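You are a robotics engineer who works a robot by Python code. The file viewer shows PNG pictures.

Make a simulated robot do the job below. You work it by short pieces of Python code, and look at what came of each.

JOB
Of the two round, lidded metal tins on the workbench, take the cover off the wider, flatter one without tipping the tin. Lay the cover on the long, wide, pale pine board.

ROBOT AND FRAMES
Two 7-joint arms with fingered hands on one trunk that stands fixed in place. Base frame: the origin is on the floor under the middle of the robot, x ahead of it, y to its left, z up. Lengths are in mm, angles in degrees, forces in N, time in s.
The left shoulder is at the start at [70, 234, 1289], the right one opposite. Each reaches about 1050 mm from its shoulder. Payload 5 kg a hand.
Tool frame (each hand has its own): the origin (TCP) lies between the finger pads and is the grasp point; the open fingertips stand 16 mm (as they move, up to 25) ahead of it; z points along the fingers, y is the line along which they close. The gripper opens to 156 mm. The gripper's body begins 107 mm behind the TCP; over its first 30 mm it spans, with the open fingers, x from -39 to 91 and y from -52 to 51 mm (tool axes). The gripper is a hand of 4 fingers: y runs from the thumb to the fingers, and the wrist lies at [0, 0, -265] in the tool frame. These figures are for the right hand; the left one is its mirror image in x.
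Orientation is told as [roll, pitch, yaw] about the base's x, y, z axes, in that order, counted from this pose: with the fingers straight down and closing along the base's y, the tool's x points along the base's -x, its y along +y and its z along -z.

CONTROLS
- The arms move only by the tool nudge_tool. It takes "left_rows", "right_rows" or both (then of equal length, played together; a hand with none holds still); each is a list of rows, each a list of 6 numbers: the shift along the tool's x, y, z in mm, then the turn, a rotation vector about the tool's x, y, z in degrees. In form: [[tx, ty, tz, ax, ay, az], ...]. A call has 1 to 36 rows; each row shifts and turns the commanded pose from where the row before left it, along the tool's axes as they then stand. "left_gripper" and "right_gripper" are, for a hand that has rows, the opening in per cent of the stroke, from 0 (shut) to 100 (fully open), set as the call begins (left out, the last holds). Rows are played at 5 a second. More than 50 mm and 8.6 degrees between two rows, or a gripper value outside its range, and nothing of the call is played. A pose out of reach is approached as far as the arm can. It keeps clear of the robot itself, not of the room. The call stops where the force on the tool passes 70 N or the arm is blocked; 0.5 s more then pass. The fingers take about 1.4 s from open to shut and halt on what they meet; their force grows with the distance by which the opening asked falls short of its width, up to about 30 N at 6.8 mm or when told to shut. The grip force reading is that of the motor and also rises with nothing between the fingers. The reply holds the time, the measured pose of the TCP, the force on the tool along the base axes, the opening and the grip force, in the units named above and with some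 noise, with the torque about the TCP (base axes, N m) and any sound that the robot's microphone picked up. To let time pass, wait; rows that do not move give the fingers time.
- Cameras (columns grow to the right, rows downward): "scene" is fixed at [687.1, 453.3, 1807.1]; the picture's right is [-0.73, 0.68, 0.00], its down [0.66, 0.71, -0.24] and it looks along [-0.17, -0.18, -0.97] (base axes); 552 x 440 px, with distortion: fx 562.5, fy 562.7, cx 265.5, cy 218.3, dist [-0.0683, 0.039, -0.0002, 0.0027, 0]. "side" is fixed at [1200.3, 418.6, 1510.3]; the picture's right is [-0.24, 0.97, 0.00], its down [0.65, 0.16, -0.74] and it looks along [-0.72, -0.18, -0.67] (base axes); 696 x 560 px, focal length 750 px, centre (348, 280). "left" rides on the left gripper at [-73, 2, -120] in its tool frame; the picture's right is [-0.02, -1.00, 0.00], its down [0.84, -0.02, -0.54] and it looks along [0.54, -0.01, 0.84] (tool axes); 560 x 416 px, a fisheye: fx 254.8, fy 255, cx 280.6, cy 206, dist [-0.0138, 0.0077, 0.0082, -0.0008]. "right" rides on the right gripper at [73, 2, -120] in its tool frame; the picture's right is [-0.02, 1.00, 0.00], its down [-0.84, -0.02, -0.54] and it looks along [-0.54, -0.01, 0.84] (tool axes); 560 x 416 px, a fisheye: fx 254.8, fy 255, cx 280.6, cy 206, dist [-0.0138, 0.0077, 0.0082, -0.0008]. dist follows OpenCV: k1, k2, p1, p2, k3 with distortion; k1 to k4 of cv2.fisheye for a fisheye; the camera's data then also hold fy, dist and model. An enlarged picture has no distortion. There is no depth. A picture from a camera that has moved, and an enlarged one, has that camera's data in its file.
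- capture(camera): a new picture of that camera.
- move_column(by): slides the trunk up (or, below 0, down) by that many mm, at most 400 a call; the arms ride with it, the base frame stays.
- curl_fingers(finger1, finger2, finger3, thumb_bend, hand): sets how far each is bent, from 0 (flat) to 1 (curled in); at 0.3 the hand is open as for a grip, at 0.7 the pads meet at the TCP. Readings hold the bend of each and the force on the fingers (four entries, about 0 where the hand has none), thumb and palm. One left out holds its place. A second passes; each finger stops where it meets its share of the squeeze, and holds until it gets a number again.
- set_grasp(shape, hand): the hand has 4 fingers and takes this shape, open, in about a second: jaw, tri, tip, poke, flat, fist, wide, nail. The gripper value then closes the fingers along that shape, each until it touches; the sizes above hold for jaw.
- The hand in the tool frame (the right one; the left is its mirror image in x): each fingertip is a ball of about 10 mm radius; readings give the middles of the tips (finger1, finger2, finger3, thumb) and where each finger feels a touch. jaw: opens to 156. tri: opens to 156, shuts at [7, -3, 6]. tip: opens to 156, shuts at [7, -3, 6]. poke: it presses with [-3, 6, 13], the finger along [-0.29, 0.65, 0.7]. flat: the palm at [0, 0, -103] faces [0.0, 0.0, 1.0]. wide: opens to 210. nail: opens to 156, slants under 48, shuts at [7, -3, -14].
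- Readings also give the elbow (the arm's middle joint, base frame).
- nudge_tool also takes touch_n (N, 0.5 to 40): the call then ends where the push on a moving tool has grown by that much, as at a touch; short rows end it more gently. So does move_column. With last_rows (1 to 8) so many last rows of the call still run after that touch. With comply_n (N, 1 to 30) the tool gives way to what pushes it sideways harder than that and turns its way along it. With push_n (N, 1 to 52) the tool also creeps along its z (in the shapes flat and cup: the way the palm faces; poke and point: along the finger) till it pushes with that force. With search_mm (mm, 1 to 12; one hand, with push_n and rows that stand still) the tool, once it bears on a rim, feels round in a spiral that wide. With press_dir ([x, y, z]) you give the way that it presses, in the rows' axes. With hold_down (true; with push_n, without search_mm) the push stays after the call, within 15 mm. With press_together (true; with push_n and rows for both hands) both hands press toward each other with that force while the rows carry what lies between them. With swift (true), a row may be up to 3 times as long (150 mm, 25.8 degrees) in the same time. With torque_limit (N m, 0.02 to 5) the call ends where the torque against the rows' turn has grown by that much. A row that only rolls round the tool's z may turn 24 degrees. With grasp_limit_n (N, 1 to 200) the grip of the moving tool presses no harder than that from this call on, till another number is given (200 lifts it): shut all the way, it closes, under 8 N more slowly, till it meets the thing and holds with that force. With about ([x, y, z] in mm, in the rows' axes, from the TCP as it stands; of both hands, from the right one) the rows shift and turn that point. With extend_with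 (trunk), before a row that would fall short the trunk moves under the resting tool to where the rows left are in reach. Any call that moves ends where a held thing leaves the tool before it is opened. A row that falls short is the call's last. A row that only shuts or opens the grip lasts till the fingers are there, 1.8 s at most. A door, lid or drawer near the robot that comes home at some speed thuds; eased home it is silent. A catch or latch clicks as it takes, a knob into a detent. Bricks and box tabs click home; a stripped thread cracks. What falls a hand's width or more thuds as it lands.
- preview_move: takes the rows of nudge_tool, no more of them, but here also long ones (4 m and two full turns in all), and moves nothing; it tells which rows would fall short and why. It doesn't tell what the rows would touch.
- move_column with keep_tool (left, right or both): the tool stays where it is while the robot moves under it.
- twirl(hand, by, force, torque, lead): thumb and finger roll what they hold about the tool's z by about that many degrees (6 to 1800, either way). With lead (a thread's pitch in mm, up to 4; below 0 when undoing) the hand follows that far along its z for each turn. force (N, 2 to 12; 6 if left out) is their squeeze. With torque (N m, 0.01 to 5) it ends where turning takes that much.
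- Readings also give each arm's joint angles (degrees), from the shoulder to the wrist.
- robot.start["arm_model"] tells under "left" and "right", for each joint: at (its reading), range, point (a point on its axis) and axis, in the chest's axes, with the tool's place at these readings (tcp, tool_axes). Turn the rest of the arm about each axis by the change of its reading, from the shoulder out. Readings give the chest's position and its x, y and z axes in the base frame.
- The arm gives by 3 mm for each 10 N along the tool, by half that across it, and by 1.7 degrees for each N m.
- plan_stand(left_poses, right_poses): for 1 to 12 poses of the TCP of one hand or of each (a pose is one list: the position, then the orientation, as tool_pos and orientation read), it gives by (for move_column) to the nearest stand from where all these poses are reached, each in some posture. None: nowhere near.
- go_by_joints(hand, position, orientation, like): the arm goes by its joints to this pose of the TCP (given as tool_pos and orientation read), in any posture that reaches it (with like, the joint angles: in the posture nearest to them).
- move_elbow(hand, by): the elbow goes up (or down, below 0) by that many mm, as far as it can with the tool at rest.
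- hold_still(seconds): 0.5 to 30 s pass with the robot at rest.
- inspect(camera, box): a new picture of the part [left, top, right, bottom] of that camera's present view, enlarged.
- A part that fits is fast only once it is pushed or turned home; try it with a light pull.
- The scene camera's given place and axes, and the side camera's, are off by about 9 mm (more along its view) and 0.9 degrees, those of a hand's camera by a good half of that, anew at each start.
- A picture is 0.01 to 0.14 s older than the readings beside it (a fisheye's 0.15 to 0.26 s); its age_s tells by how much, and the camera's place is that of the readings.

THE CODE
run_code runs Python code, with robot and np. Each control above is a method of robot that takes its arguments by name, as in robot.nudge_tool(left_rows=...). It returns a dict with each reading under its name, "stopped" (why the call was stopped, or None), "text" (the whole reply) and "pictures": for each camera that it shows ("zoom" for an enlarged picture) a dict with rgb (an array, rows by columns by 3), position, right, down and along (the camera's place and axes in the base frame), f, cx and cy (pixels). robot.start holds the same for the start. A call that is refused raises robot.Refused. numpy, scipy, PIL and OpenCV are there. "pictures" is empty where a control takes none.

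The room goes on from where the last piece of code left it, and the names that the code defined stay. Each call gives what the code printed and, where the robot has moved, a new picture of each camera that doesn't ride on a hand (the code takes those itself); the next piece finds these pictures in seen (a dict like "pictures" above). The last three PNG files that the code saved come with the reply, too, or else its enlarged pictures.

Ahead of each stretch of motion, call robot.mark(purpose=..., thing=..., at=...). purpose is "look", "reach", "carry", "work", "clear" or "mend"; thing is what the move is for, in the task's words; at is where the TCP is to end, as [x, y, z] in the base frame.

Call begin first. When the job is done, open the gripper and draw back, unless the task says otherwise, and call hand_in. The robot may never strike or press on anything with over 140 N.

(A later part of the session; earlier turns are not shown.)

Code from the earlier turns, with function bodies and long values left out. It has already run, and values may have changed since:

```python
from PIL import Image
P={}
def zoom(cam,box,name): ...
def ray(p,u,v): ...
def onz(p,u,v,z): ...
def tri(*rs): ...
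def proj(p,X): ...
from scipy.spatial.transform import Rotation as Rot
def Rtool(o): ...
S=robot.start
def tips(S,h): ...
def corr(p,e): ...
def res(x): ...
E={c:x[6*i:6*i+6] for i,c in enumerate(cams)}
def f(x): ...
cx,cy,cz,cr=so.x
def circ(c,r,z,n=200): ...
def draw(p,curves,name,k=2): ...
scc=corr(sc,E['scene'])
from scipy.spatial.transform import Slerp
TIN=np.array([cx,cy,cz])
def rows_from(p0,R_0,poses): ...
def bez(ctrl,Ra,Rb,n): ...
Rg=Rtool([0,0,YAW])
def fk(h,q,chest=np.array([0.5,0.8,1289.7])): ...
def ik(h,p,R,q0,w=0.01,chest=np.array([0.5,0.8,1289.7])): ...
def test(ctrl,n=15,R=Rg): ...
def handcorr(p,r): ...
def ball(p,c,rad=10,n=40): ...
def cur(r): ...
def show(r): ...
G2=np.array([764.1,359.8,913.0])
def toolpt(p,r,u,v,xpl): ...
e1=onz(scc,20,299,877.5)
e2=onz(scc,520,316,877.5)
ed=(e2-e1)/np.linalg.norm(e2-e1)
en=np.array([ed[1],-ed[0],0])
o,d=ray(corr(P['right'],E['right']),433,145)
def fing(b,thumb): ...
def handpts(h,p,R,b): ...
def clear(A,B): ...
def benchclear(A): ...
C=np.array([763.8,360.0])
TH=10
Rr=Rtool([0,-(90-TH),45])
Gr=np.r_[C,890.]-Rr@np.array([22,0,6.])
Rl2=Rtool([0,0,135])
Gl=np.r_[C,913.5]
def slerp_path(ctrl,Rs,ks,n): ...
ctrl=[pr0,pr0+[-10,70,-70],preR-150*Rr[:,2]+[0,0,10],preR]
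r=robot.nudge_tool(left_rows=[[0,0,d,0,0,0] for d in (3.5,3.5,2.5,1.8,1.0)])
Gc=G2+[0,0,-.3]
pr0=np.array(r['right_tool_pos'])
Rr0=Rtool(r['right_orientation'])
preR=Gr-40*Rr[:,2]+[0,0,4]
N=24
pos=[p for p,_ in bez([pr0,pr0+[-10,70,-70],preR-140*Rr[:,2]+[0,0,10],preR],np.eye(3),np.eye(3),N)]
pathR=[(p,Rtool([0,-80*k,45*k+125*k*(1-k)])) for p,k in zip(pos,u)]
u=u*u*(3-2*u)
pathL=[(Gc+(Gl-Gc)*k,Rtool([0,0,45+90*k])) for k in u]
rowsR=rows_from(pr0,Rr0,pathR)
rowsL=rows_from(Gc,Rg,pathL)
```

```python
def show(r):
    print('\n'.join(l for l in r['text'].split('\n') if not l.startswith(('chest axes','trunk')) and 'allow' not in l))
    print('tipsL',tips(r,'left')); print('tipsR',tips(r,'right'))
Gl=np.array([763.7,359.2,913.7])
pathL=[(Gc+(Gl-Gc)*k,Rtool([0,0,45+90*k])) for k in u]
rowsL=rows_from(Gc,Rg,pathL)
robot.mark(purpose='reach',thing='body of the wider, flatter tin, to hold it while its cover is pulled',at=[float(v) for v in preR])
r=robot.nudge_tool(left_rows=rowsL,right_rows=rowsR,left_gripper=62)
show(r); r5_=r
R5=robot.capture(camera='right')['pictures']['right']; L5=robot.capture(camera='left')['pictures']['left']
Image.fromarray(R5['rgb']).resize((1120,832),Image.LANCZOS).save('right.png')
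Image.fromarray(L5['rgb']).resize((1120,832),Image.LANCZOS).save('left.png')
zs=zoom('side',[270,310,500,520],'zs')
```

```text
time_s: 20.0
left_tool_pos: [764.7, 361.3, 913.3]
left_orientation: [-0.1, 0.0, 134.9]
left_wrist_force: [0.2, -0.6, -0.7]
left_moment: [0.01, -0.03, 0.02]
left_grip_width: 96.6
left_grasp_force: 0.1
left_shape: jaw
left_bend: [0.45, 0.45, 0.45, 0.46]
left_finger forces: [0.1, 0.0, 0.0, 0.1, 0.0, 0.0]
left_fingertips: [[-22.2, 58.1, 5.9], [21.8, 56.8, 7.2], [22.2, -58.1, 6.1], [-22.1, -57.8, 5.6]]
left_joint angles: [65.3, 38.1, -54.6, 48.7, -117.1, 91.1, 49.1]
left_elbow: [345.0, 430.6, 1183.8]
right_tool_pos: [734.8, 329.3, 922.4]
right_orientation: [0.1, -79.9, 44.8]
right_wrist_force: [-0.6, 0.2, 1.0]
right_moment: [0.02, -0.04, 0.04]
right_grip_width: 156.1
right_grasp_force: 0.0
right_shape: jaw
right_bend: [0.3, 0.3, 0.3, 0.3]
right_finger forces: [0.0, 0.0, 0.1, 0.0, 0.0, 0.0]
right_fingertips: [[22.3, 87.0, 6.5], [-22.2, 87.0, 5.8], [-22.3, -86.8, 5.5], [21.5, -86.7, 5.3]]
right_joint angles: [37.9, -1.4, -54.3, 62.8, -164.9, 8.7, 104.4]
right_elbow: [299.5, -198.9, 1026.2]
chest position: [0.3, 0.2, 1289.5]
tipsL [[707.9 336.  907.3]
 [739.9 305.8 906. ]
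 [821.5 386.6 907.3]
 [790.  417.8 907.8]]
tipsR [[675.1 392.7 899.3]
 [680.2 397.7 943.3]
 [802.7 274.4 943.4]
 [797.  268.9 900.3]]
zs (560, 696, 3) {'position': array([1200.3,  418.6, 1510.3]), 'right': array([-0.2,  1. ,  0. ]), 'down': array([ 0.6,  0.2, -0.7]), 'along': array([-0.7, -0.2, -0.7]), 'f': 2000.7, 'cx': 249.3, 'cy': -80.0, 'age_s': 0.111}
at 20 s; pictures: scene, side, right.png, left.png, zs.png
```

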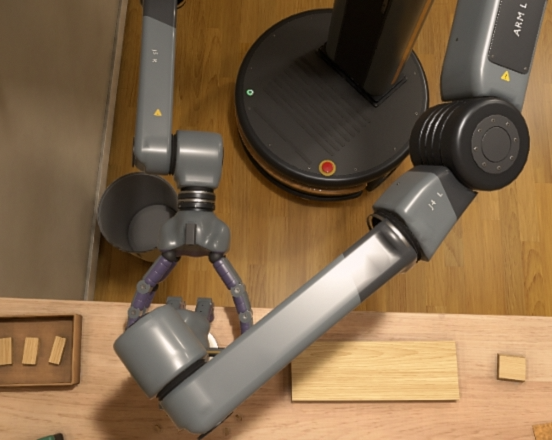

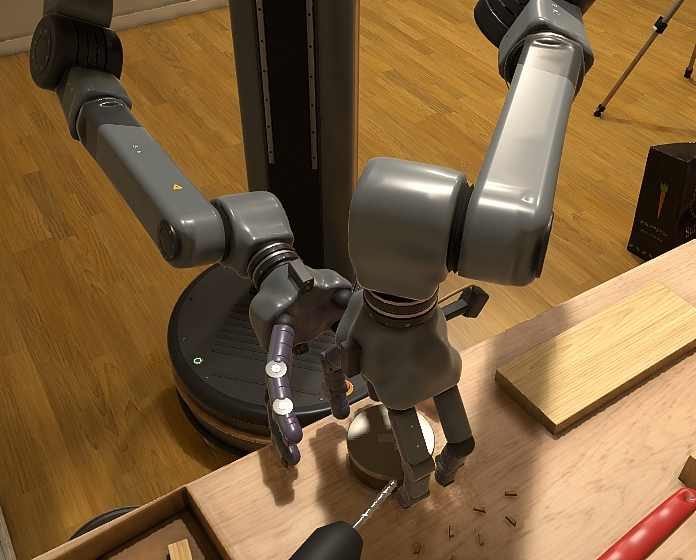

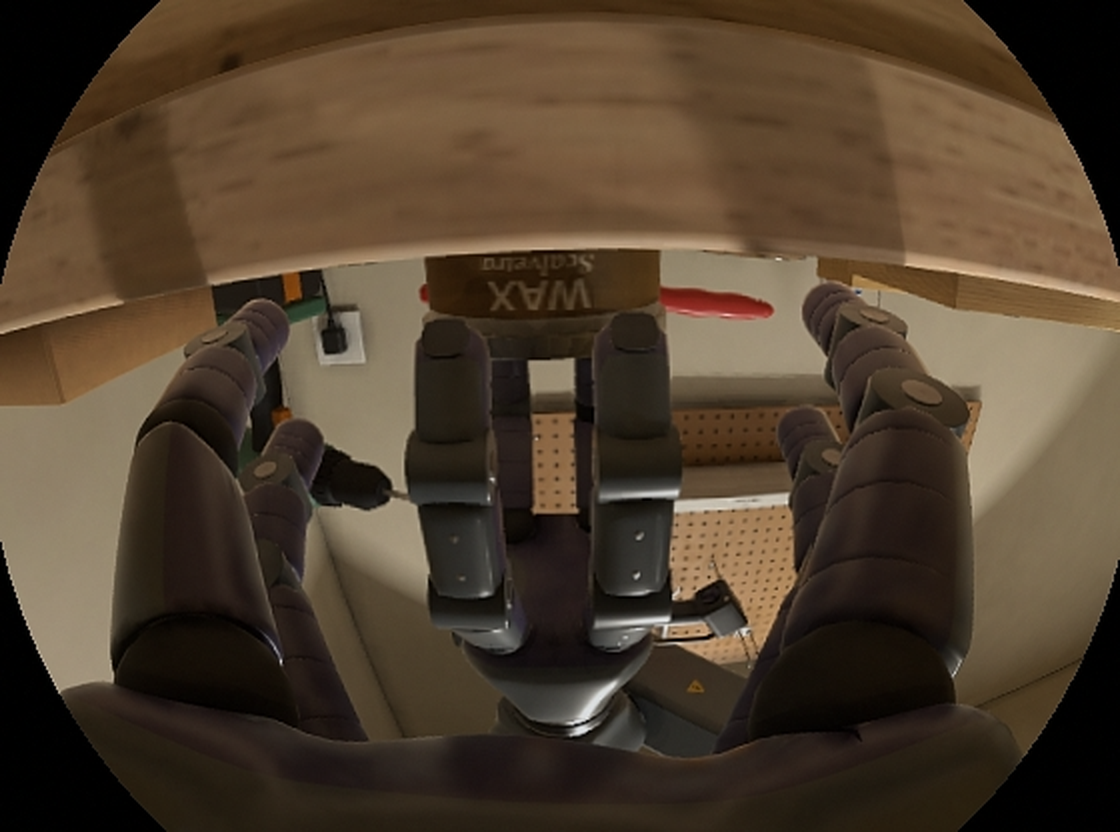

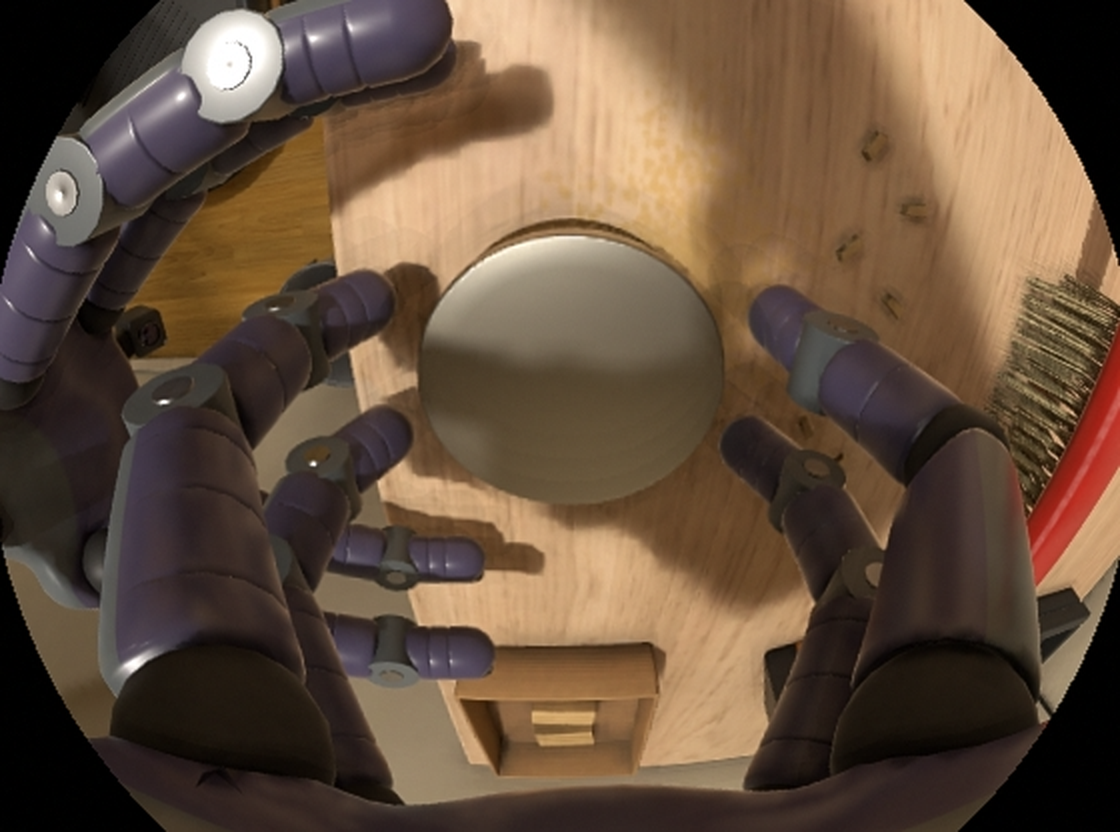

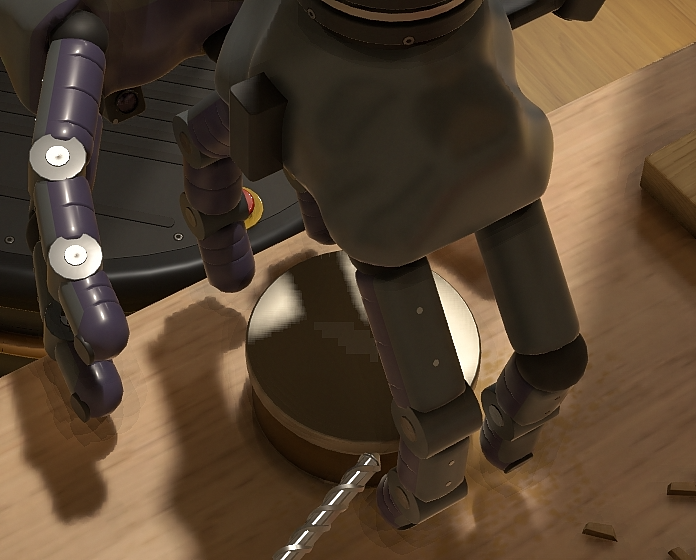

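```python
def hc(p,r,h):
    Q=Rtool(r[h+'_orientation'])@Rtool(S[h+'_orientation']).T
    return corr(p,np.r_[Q@E[h][:3],Q@E[h][3:]])
zr=zoom('right',[190,105,360,205],'zr'); zr5=hc(zr,r5_,'right'); print(zr5['position'])
Cn=(763.8,359.1)
edge=np.array([e1+ed*t for t in np.linspace(200,400,60)])
draw(zr5,[(circ(Cn,cr,cz,90),(255,0,0)),(circ(Cn,cr,cz-8,90),(0,255,0)),(circ(Cn,40,877.5,90),(0,200,255)),(edge,(255,255,0))]+[(ball(zr5,t),(255,0,255)) for t in tips(r5_,'left')],'o1.png')
zs5=corr(zs,E['side'])
draw(zs5,[(circ(Cn,cr,cz,90),(255,0,0))]+[(ball(zs5,t),(0,255,0)) for t in list(tips(r5_,'left'))+list(tips(r5_,'right'))],'o2.png')
zl=zoom('left',[160,90,410,260],'zl'); zl5=hc(zl,r5_,'left')
draw(zl5,[(circ(Cn,cr,cz,90),(255,0,0))]+[(ball(zl5,t),(0,255,0)) for t in tips(r5_,'left')],'o3.png')
Gr=np.r_[763.8,359.1,890.]-Rr@np.array([22,0,6.])
print(robot.preview_move(right_rows=rows_from(preR,Rr,[(preR+(Gr-preR)*k,Rr) for k in (.15,.45,.75,.93,1)]))['text'])
```

```text
zr (560, 560, 3) {'position': array([642.6, 237.6, 871.1]), 'right': array([-0.7,  0.7,  0. ]), 'down': array([-0.3, -0.3,  0.9]), 'along': array([0.7, 0.6, 0.4]), 'f': 759.9, 'cx': 300.0, 'cy': 448.6, 'age_s': 0.197}
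[637.2 238.2 872.5]
zl (560, 560, 3) {'position': array([ 711. ,  410.7, 1032.8]), 'right': array([0.7, 0.7, 0. ]), 'down': array([ 0.6, -0.6,  0.5]), 'along': array([ 0.4, -0.4, -0.8]), 'f': 480.2, 'cx': 267.9, 'cy': 353.7, 'age_s': 0.223}
every row is in reach
right fingertips at the last pose, as now bent (base frame): [[702.0, 419.0, 890.0], [708.0, 425.0, 933.0], [830.0, 302.0, 934.0], [825.0, 296.0, 890.0]]
at 20 s; pictures: scene, side, o2.png, zl.png, o3.png
```

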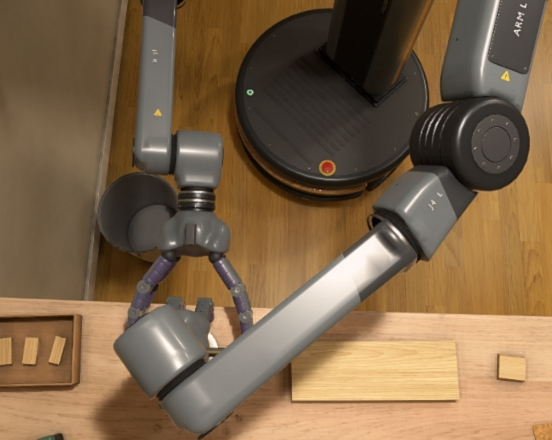

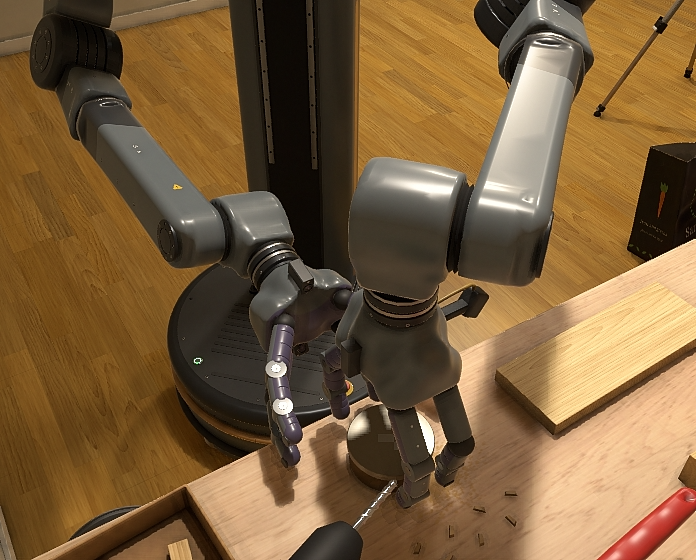

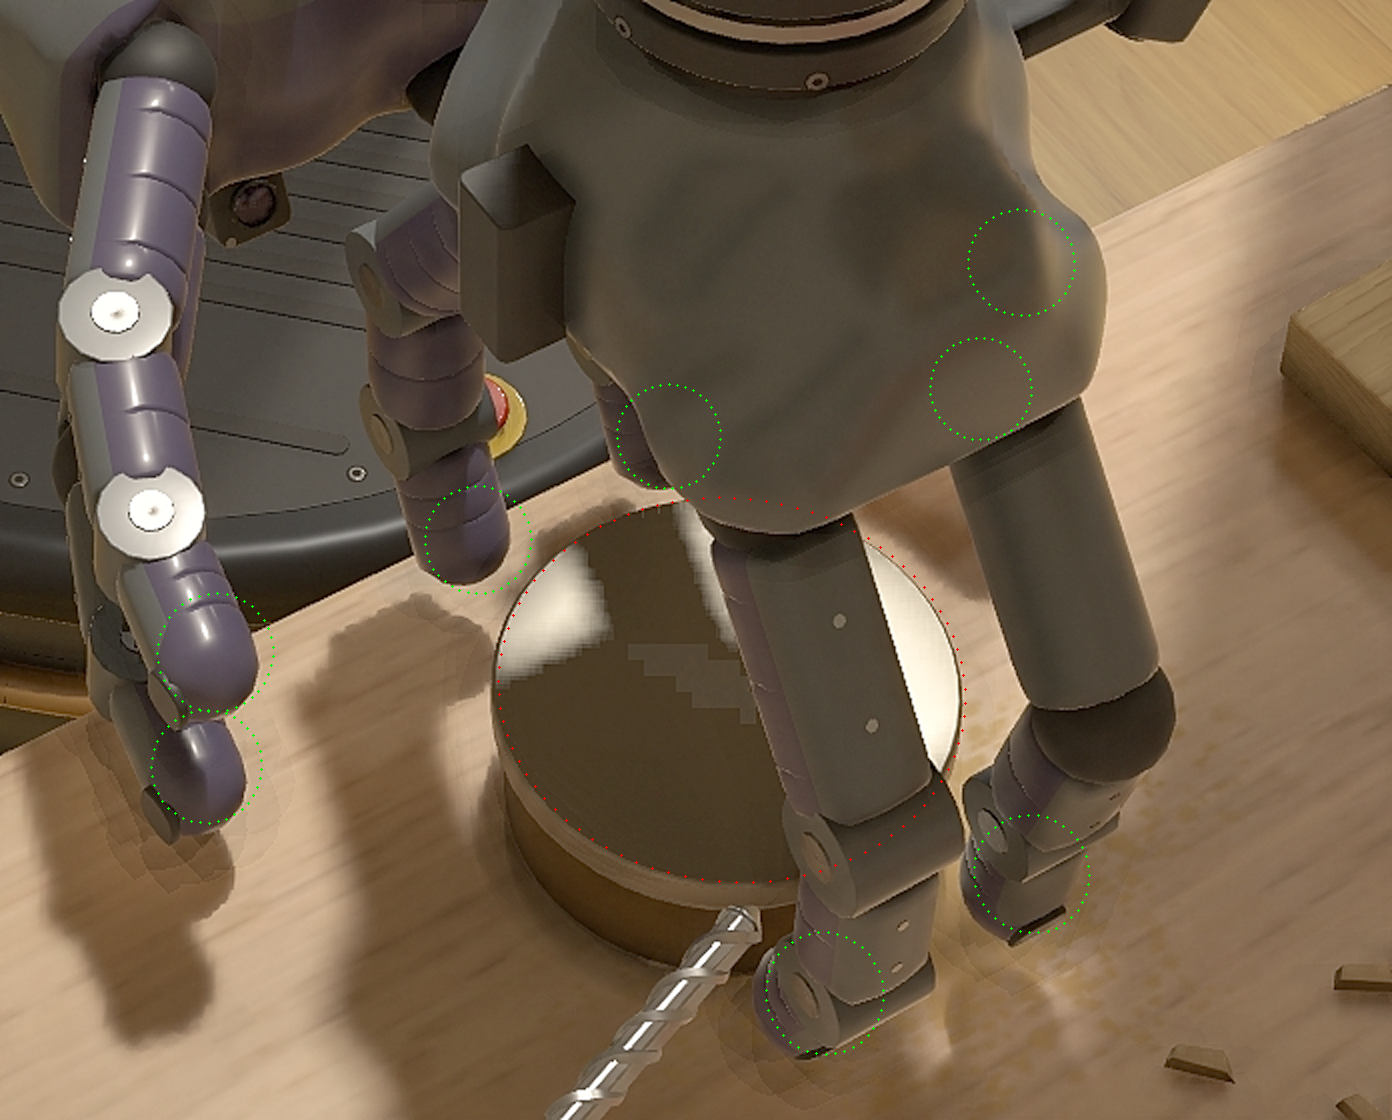

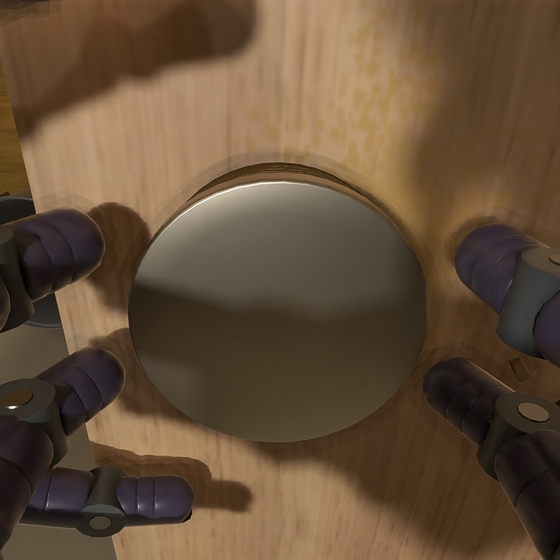

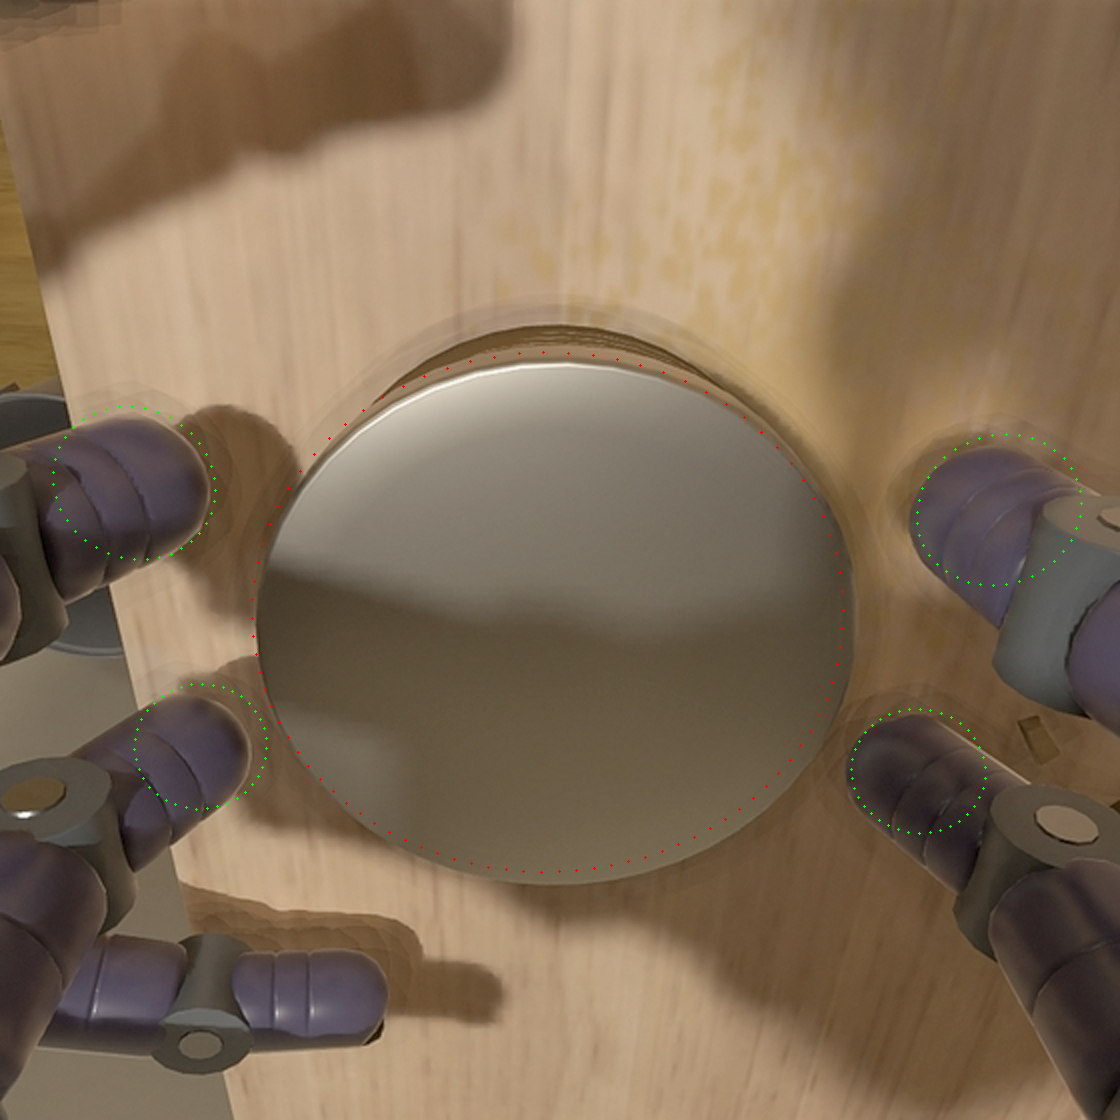

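View /workdir/runs/start0/o1.png

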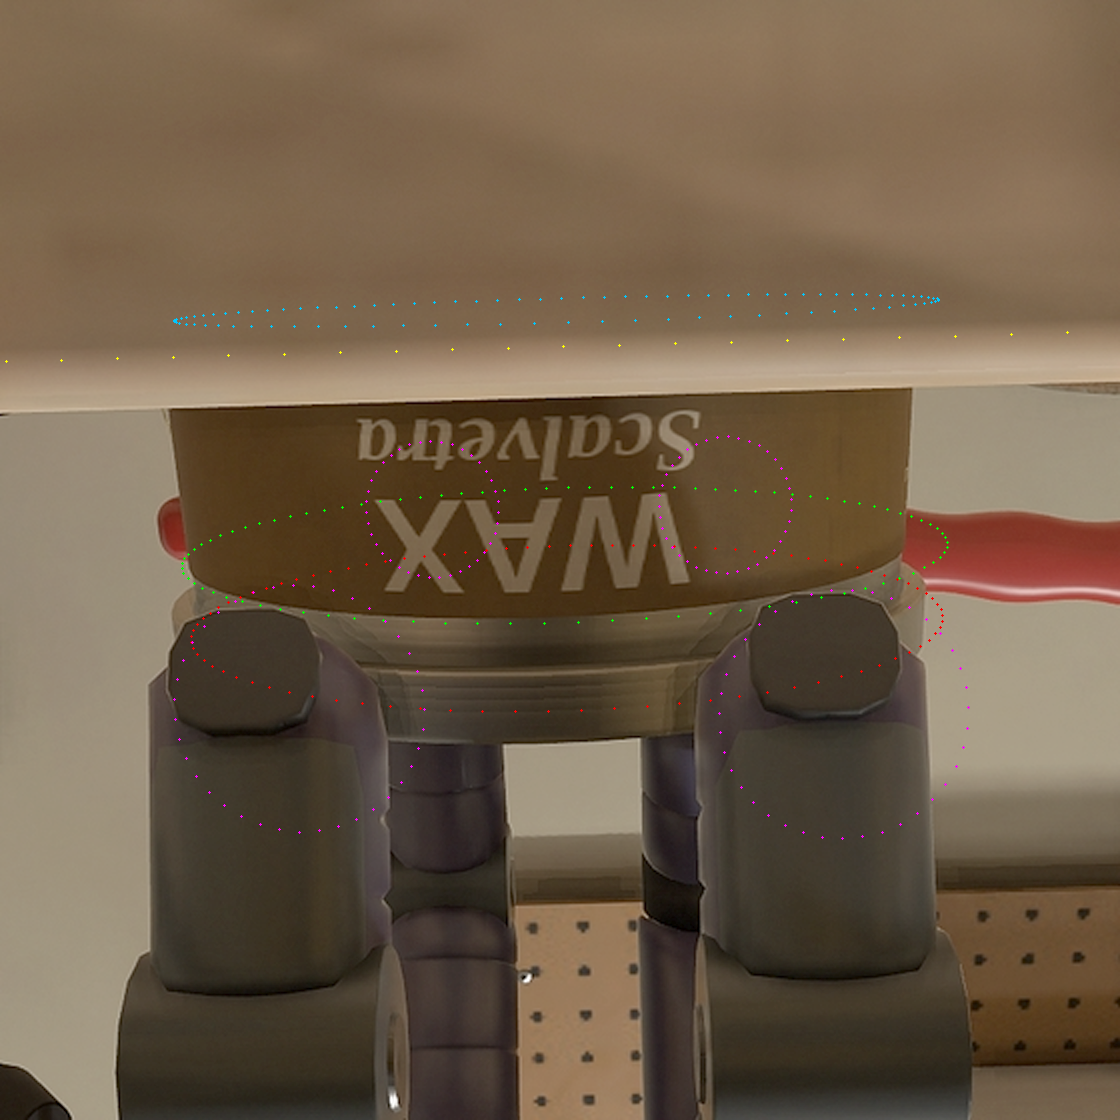

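```python
za=zoom('right',[95,115,175,250],'za'); zb=zoom('right',[380,110,460,245],'zb')
for z_,n in ((za,'o1.png'),(zb,'o2.png')):
    p=hc(z_,r5_,'right')
    draw(p,[(ball(p,t),(0,255,0)) for t in tips(r5_,'right')]+[(np.array([e1+ed*t for t in np.linspace(150,450,100)]),(255,255,0))],n)
print(E)
```

```text
za (560, 560, 3) {'position': array([642.6, 237.6, 871.1]), 'right': array([-0.7,  0.7,  0. ]), 'down': array([-0.3, -0.3,  0.9]), 'along': array([0.7, 0.6, 0.4]), 'f': 822.0, 'cx': 852.5, 'cy': 382.7, 'age_s': 0.197}
zb (560, 560, 3) {'position': array([642.6, 237.6, 871.1]), 'right': array([-0.7,  0.7,  0. ]), 'down': array([-0.3, -0.3,  0.9]), 'along': array([0.7, 0.6, 0.4]), 'f': 830.6, 'cx': -270.1, 'cy': 404.0, 'age_s': 0.197}
{'scene': array([-0.3,  0.1, -1.9, -0.8,  0.2,  0. ]), 'side': array([ 1.3,  2.2,  0.5, -0.1,  0. , -0.3]), 'left': array([-3.7,  2.4, -1.5,  0.2,  0.2,  0.3]), 'right': array([ 0.8,  4.2,  3.6,  0.4, -0. ,  0. ])}
at 20 s; pictures: zb.png, o1.png, o2.png
```

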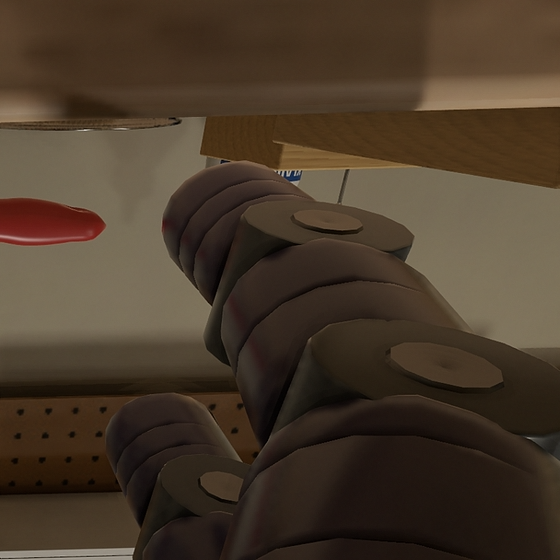

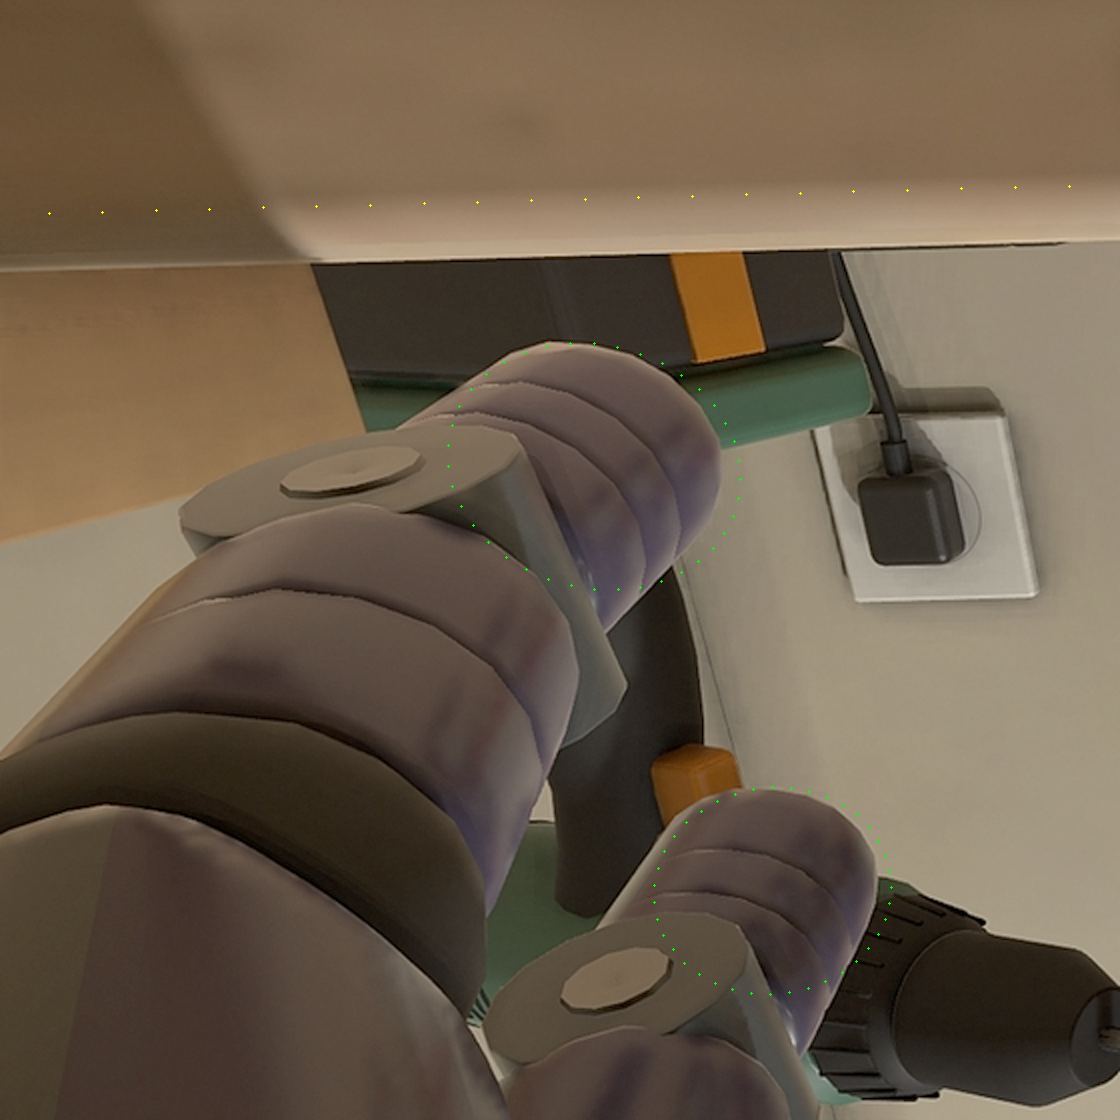

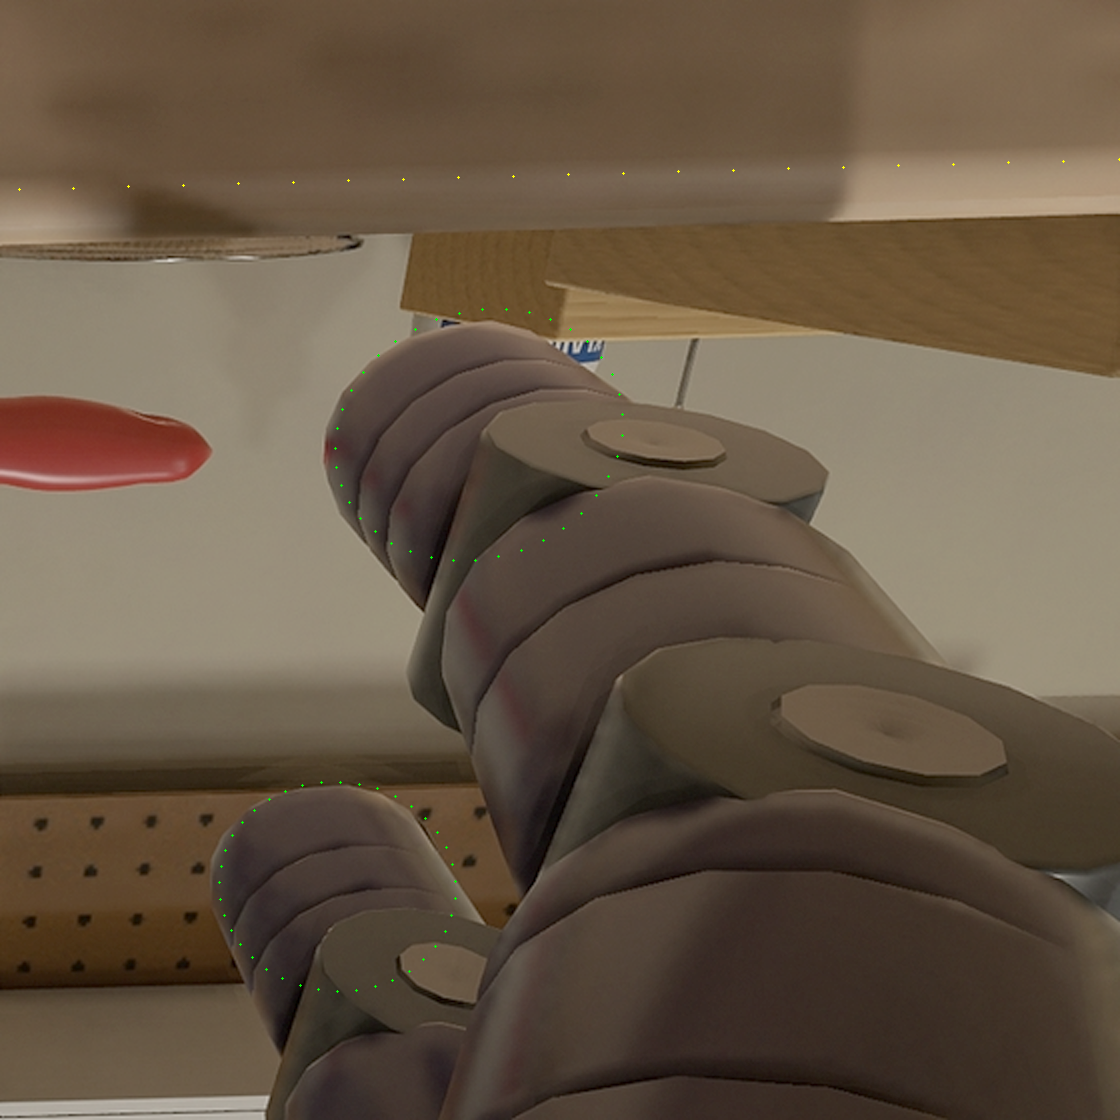

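```python
Gr=preR+np.array([27.9,27.2,-7.2])
ks=(.12,.38,.68,.9,1)
rowsR=rows_from(preR,Rr,[(preR+(Gr-preR)*k,Rr) for k in ks])+[[0]*6]
robot.mark(purpose='reach',thing='body and cover of the wider, flatter tin',at=[float(v) for v in Gr])
r=robot.nudge_tool(right_rows=rowsR,left_rows=[[0]*6]*6,left_gripper=0,grasp_limit_n=16)
show(r); r6_=r
zr=zoom('right',[95,90,460,250],'zr')
L6=robot.capture(camera='left')['pictures']['left']
Image.fromarray(L6['rgb']).resize((1120,832),Image.LANCZOS).save('left.png')
zs=zoom('side',[270,310,500,520],'zs')
```

```text
time_s: 22.3
left_tool_pos: [764.4, 361.0, 913.7]
left_orientation: [-0.1, 0.0, 134.9]
left_wrist_force: [-0.3, -0.7, 0.6]
left_moment: [-0.02, 0.0, 0.0]
left_grip_width: 67.4
left_grasp_force: 16.1
left_shape: jaw
left_bend: [0.53, 0.53, 0.53, 0.53]
left_finger forces: [14.6, 14.8, 14.1, 0.1, 14.2, 0.0]
left_fingertips: [[-21.7, 43.3, 5.4], [21.8, 43.2, 6.8], [22.2, -44.0, 5.9], [-23.0, -42.9, 6.4]]
left_touch: [[-18.9, 36.8, 6.5], [19.3, 37.4, 5.0], [19.0, -36.6, 4.8], [-20.1, -37.2, 5.4]]
left_joint angles: [65.4, 38.2, -54.6, 48.9, -117.1, 91.2, 49.3]
left_elbow: [344.2, 429.8, 1186.8]
right_tool_pos: [762.0, 356.1, 916.2]
right_orientation: [0.3, -79.9, 44.7]
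right_wrist_force: [-0.5, -0.2, 0.5]
right_moment: [0.01, 0.01, -0.02]
right_grip_width: 156.1
right_grasp_force: 0.0
right_shape: jaw
right_bend: [0.3, 0.3, 0.3, 0.3]
right_finger forces: [0.0, 0.1, 0.0, 0.1, 0.1, 0.0]
right_fingertips: [[22.3, 87.0, 6.5], [-22.2, 87.0, 5.8], [-22.3, -86.8, 5.5], [21.5, -86.7, 5.3]]
right_joint angles: [43.9, -7.9, -56.2, 48.6, -158.0, 3.1, 99.8]
right_elbow: [321.7, -160.4, 1051.6]
chest position: [0.8, 1.6, 1287.0]
tipsL [[718.4 345.8 908.2]
 [749.2 315.1 906.8]
 [811.2 376.3 907.9]
 [778.6 407.6 907.4]]
tipsR [[702.2 419.4 893.2]
 [707.3 424.4 937.1]
 [830.  301.3 937.1]
 [824.3 295.8 894. ]]
zr (560, 560, 3) {'position': array([668.6, 266. , 864.8]), 'right': array([-0.7,  0.7,  0. ]), 'down': array([-0.3, -0.3,  0.9]), 'along': array([0.7, 0.6, 0.4]), 'f': 290.7, 'cx': 287.0, 'cy': 338.2, 'age_s': 0.186}
zs (560, 696, 3) {'position': array([1200.3,  418.6, 1510.3]), 'right': array([-0.2,  1. ,  0. ]), 'down': array([ 0.6,  0.2, -0.7]), 'along': array([-0.7, -0.2, -0.7]), 'f': 2000.7, 'cx': 249.3, 'cy': -80.0, 'age_s': 0.133}
at 22 s; pictures: scene, side, zr.png, left.png, zs.png
```

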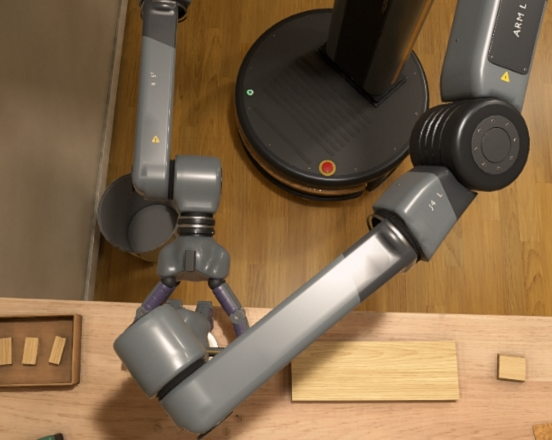

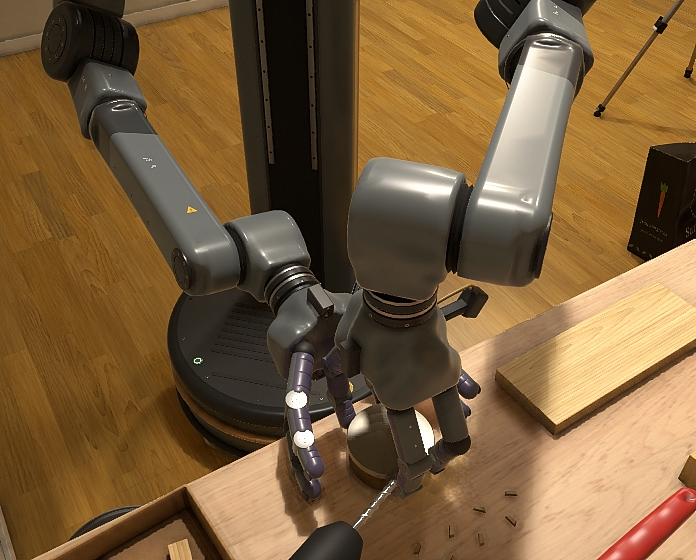

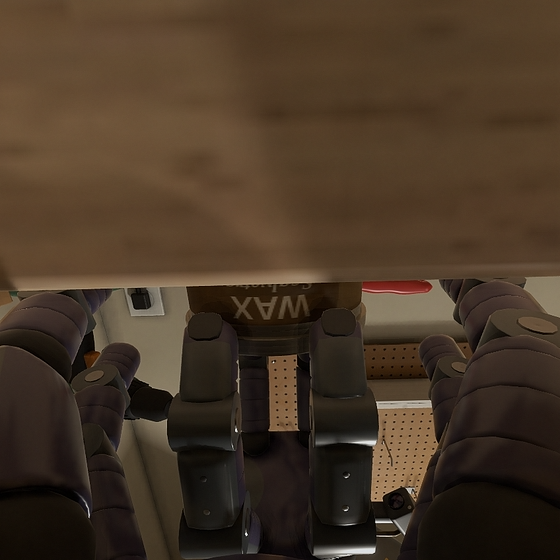

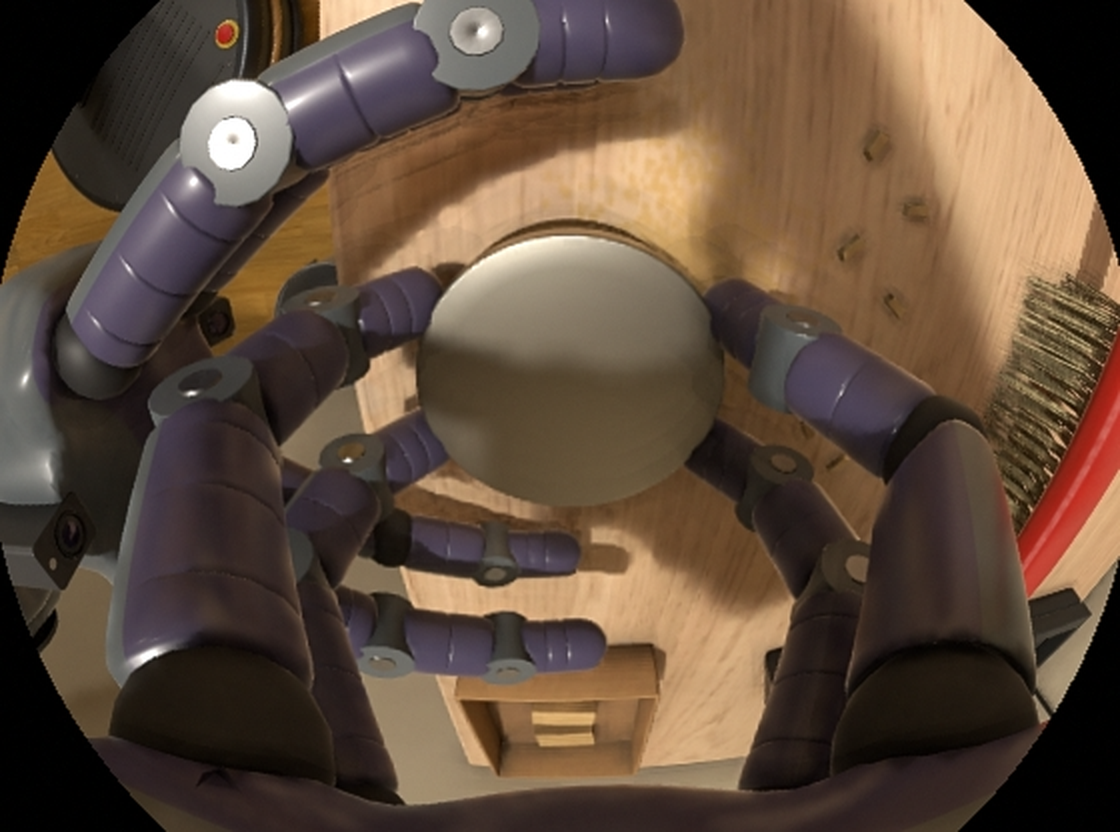

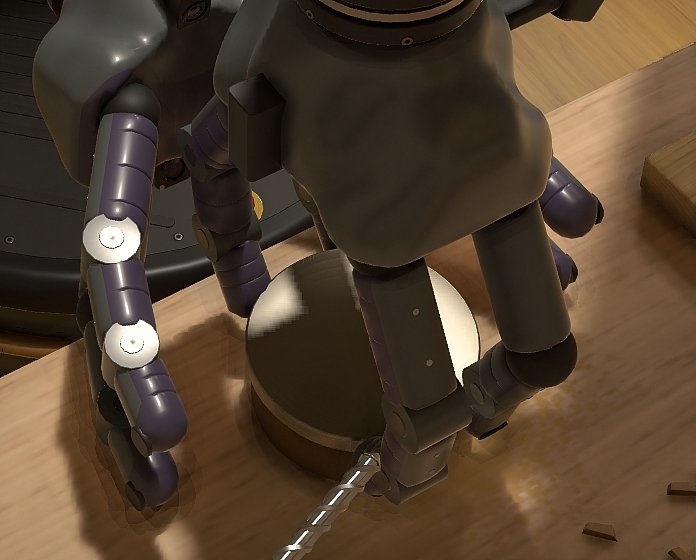

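```python
zl=zoom('left',[200,100,380,350],'zl'); zl6=hc(zl,r6_,'left')
Cl=np.array(r6_['left_tool_pos'])
draw(zl6,[(circ(Cl,cr,cz,90),(255,0,0))]+[(ball(zl6,t),(0,255,0)) for t in tips(r6_,'right')[2:]],'o1.png')
zs6=corr(zs,E['side'])
draw(zs6,[(circ(Cn,cr,cz,90),(255,0,0))]+[(ball(zs6,t),(0,255,0)) for t in list(tips(r6_,'right'))],'o2.png')
```

```text
zl (560, 560, 3) {'position': array([ 710.6,  410.4, 1033.1]), 'right': array([0.7, 0.7, 0. ]), 'down': array([ 0.6, -0.6,  0.5]), 'along': array([ 0.4, -0.4, -0.8]), 'f': 488.2, 'cx': 256.1, 'cy': 229.0, 'age_s': 0.212}
at 22 s; pictures: zl.png, o1.png, o2.png
```

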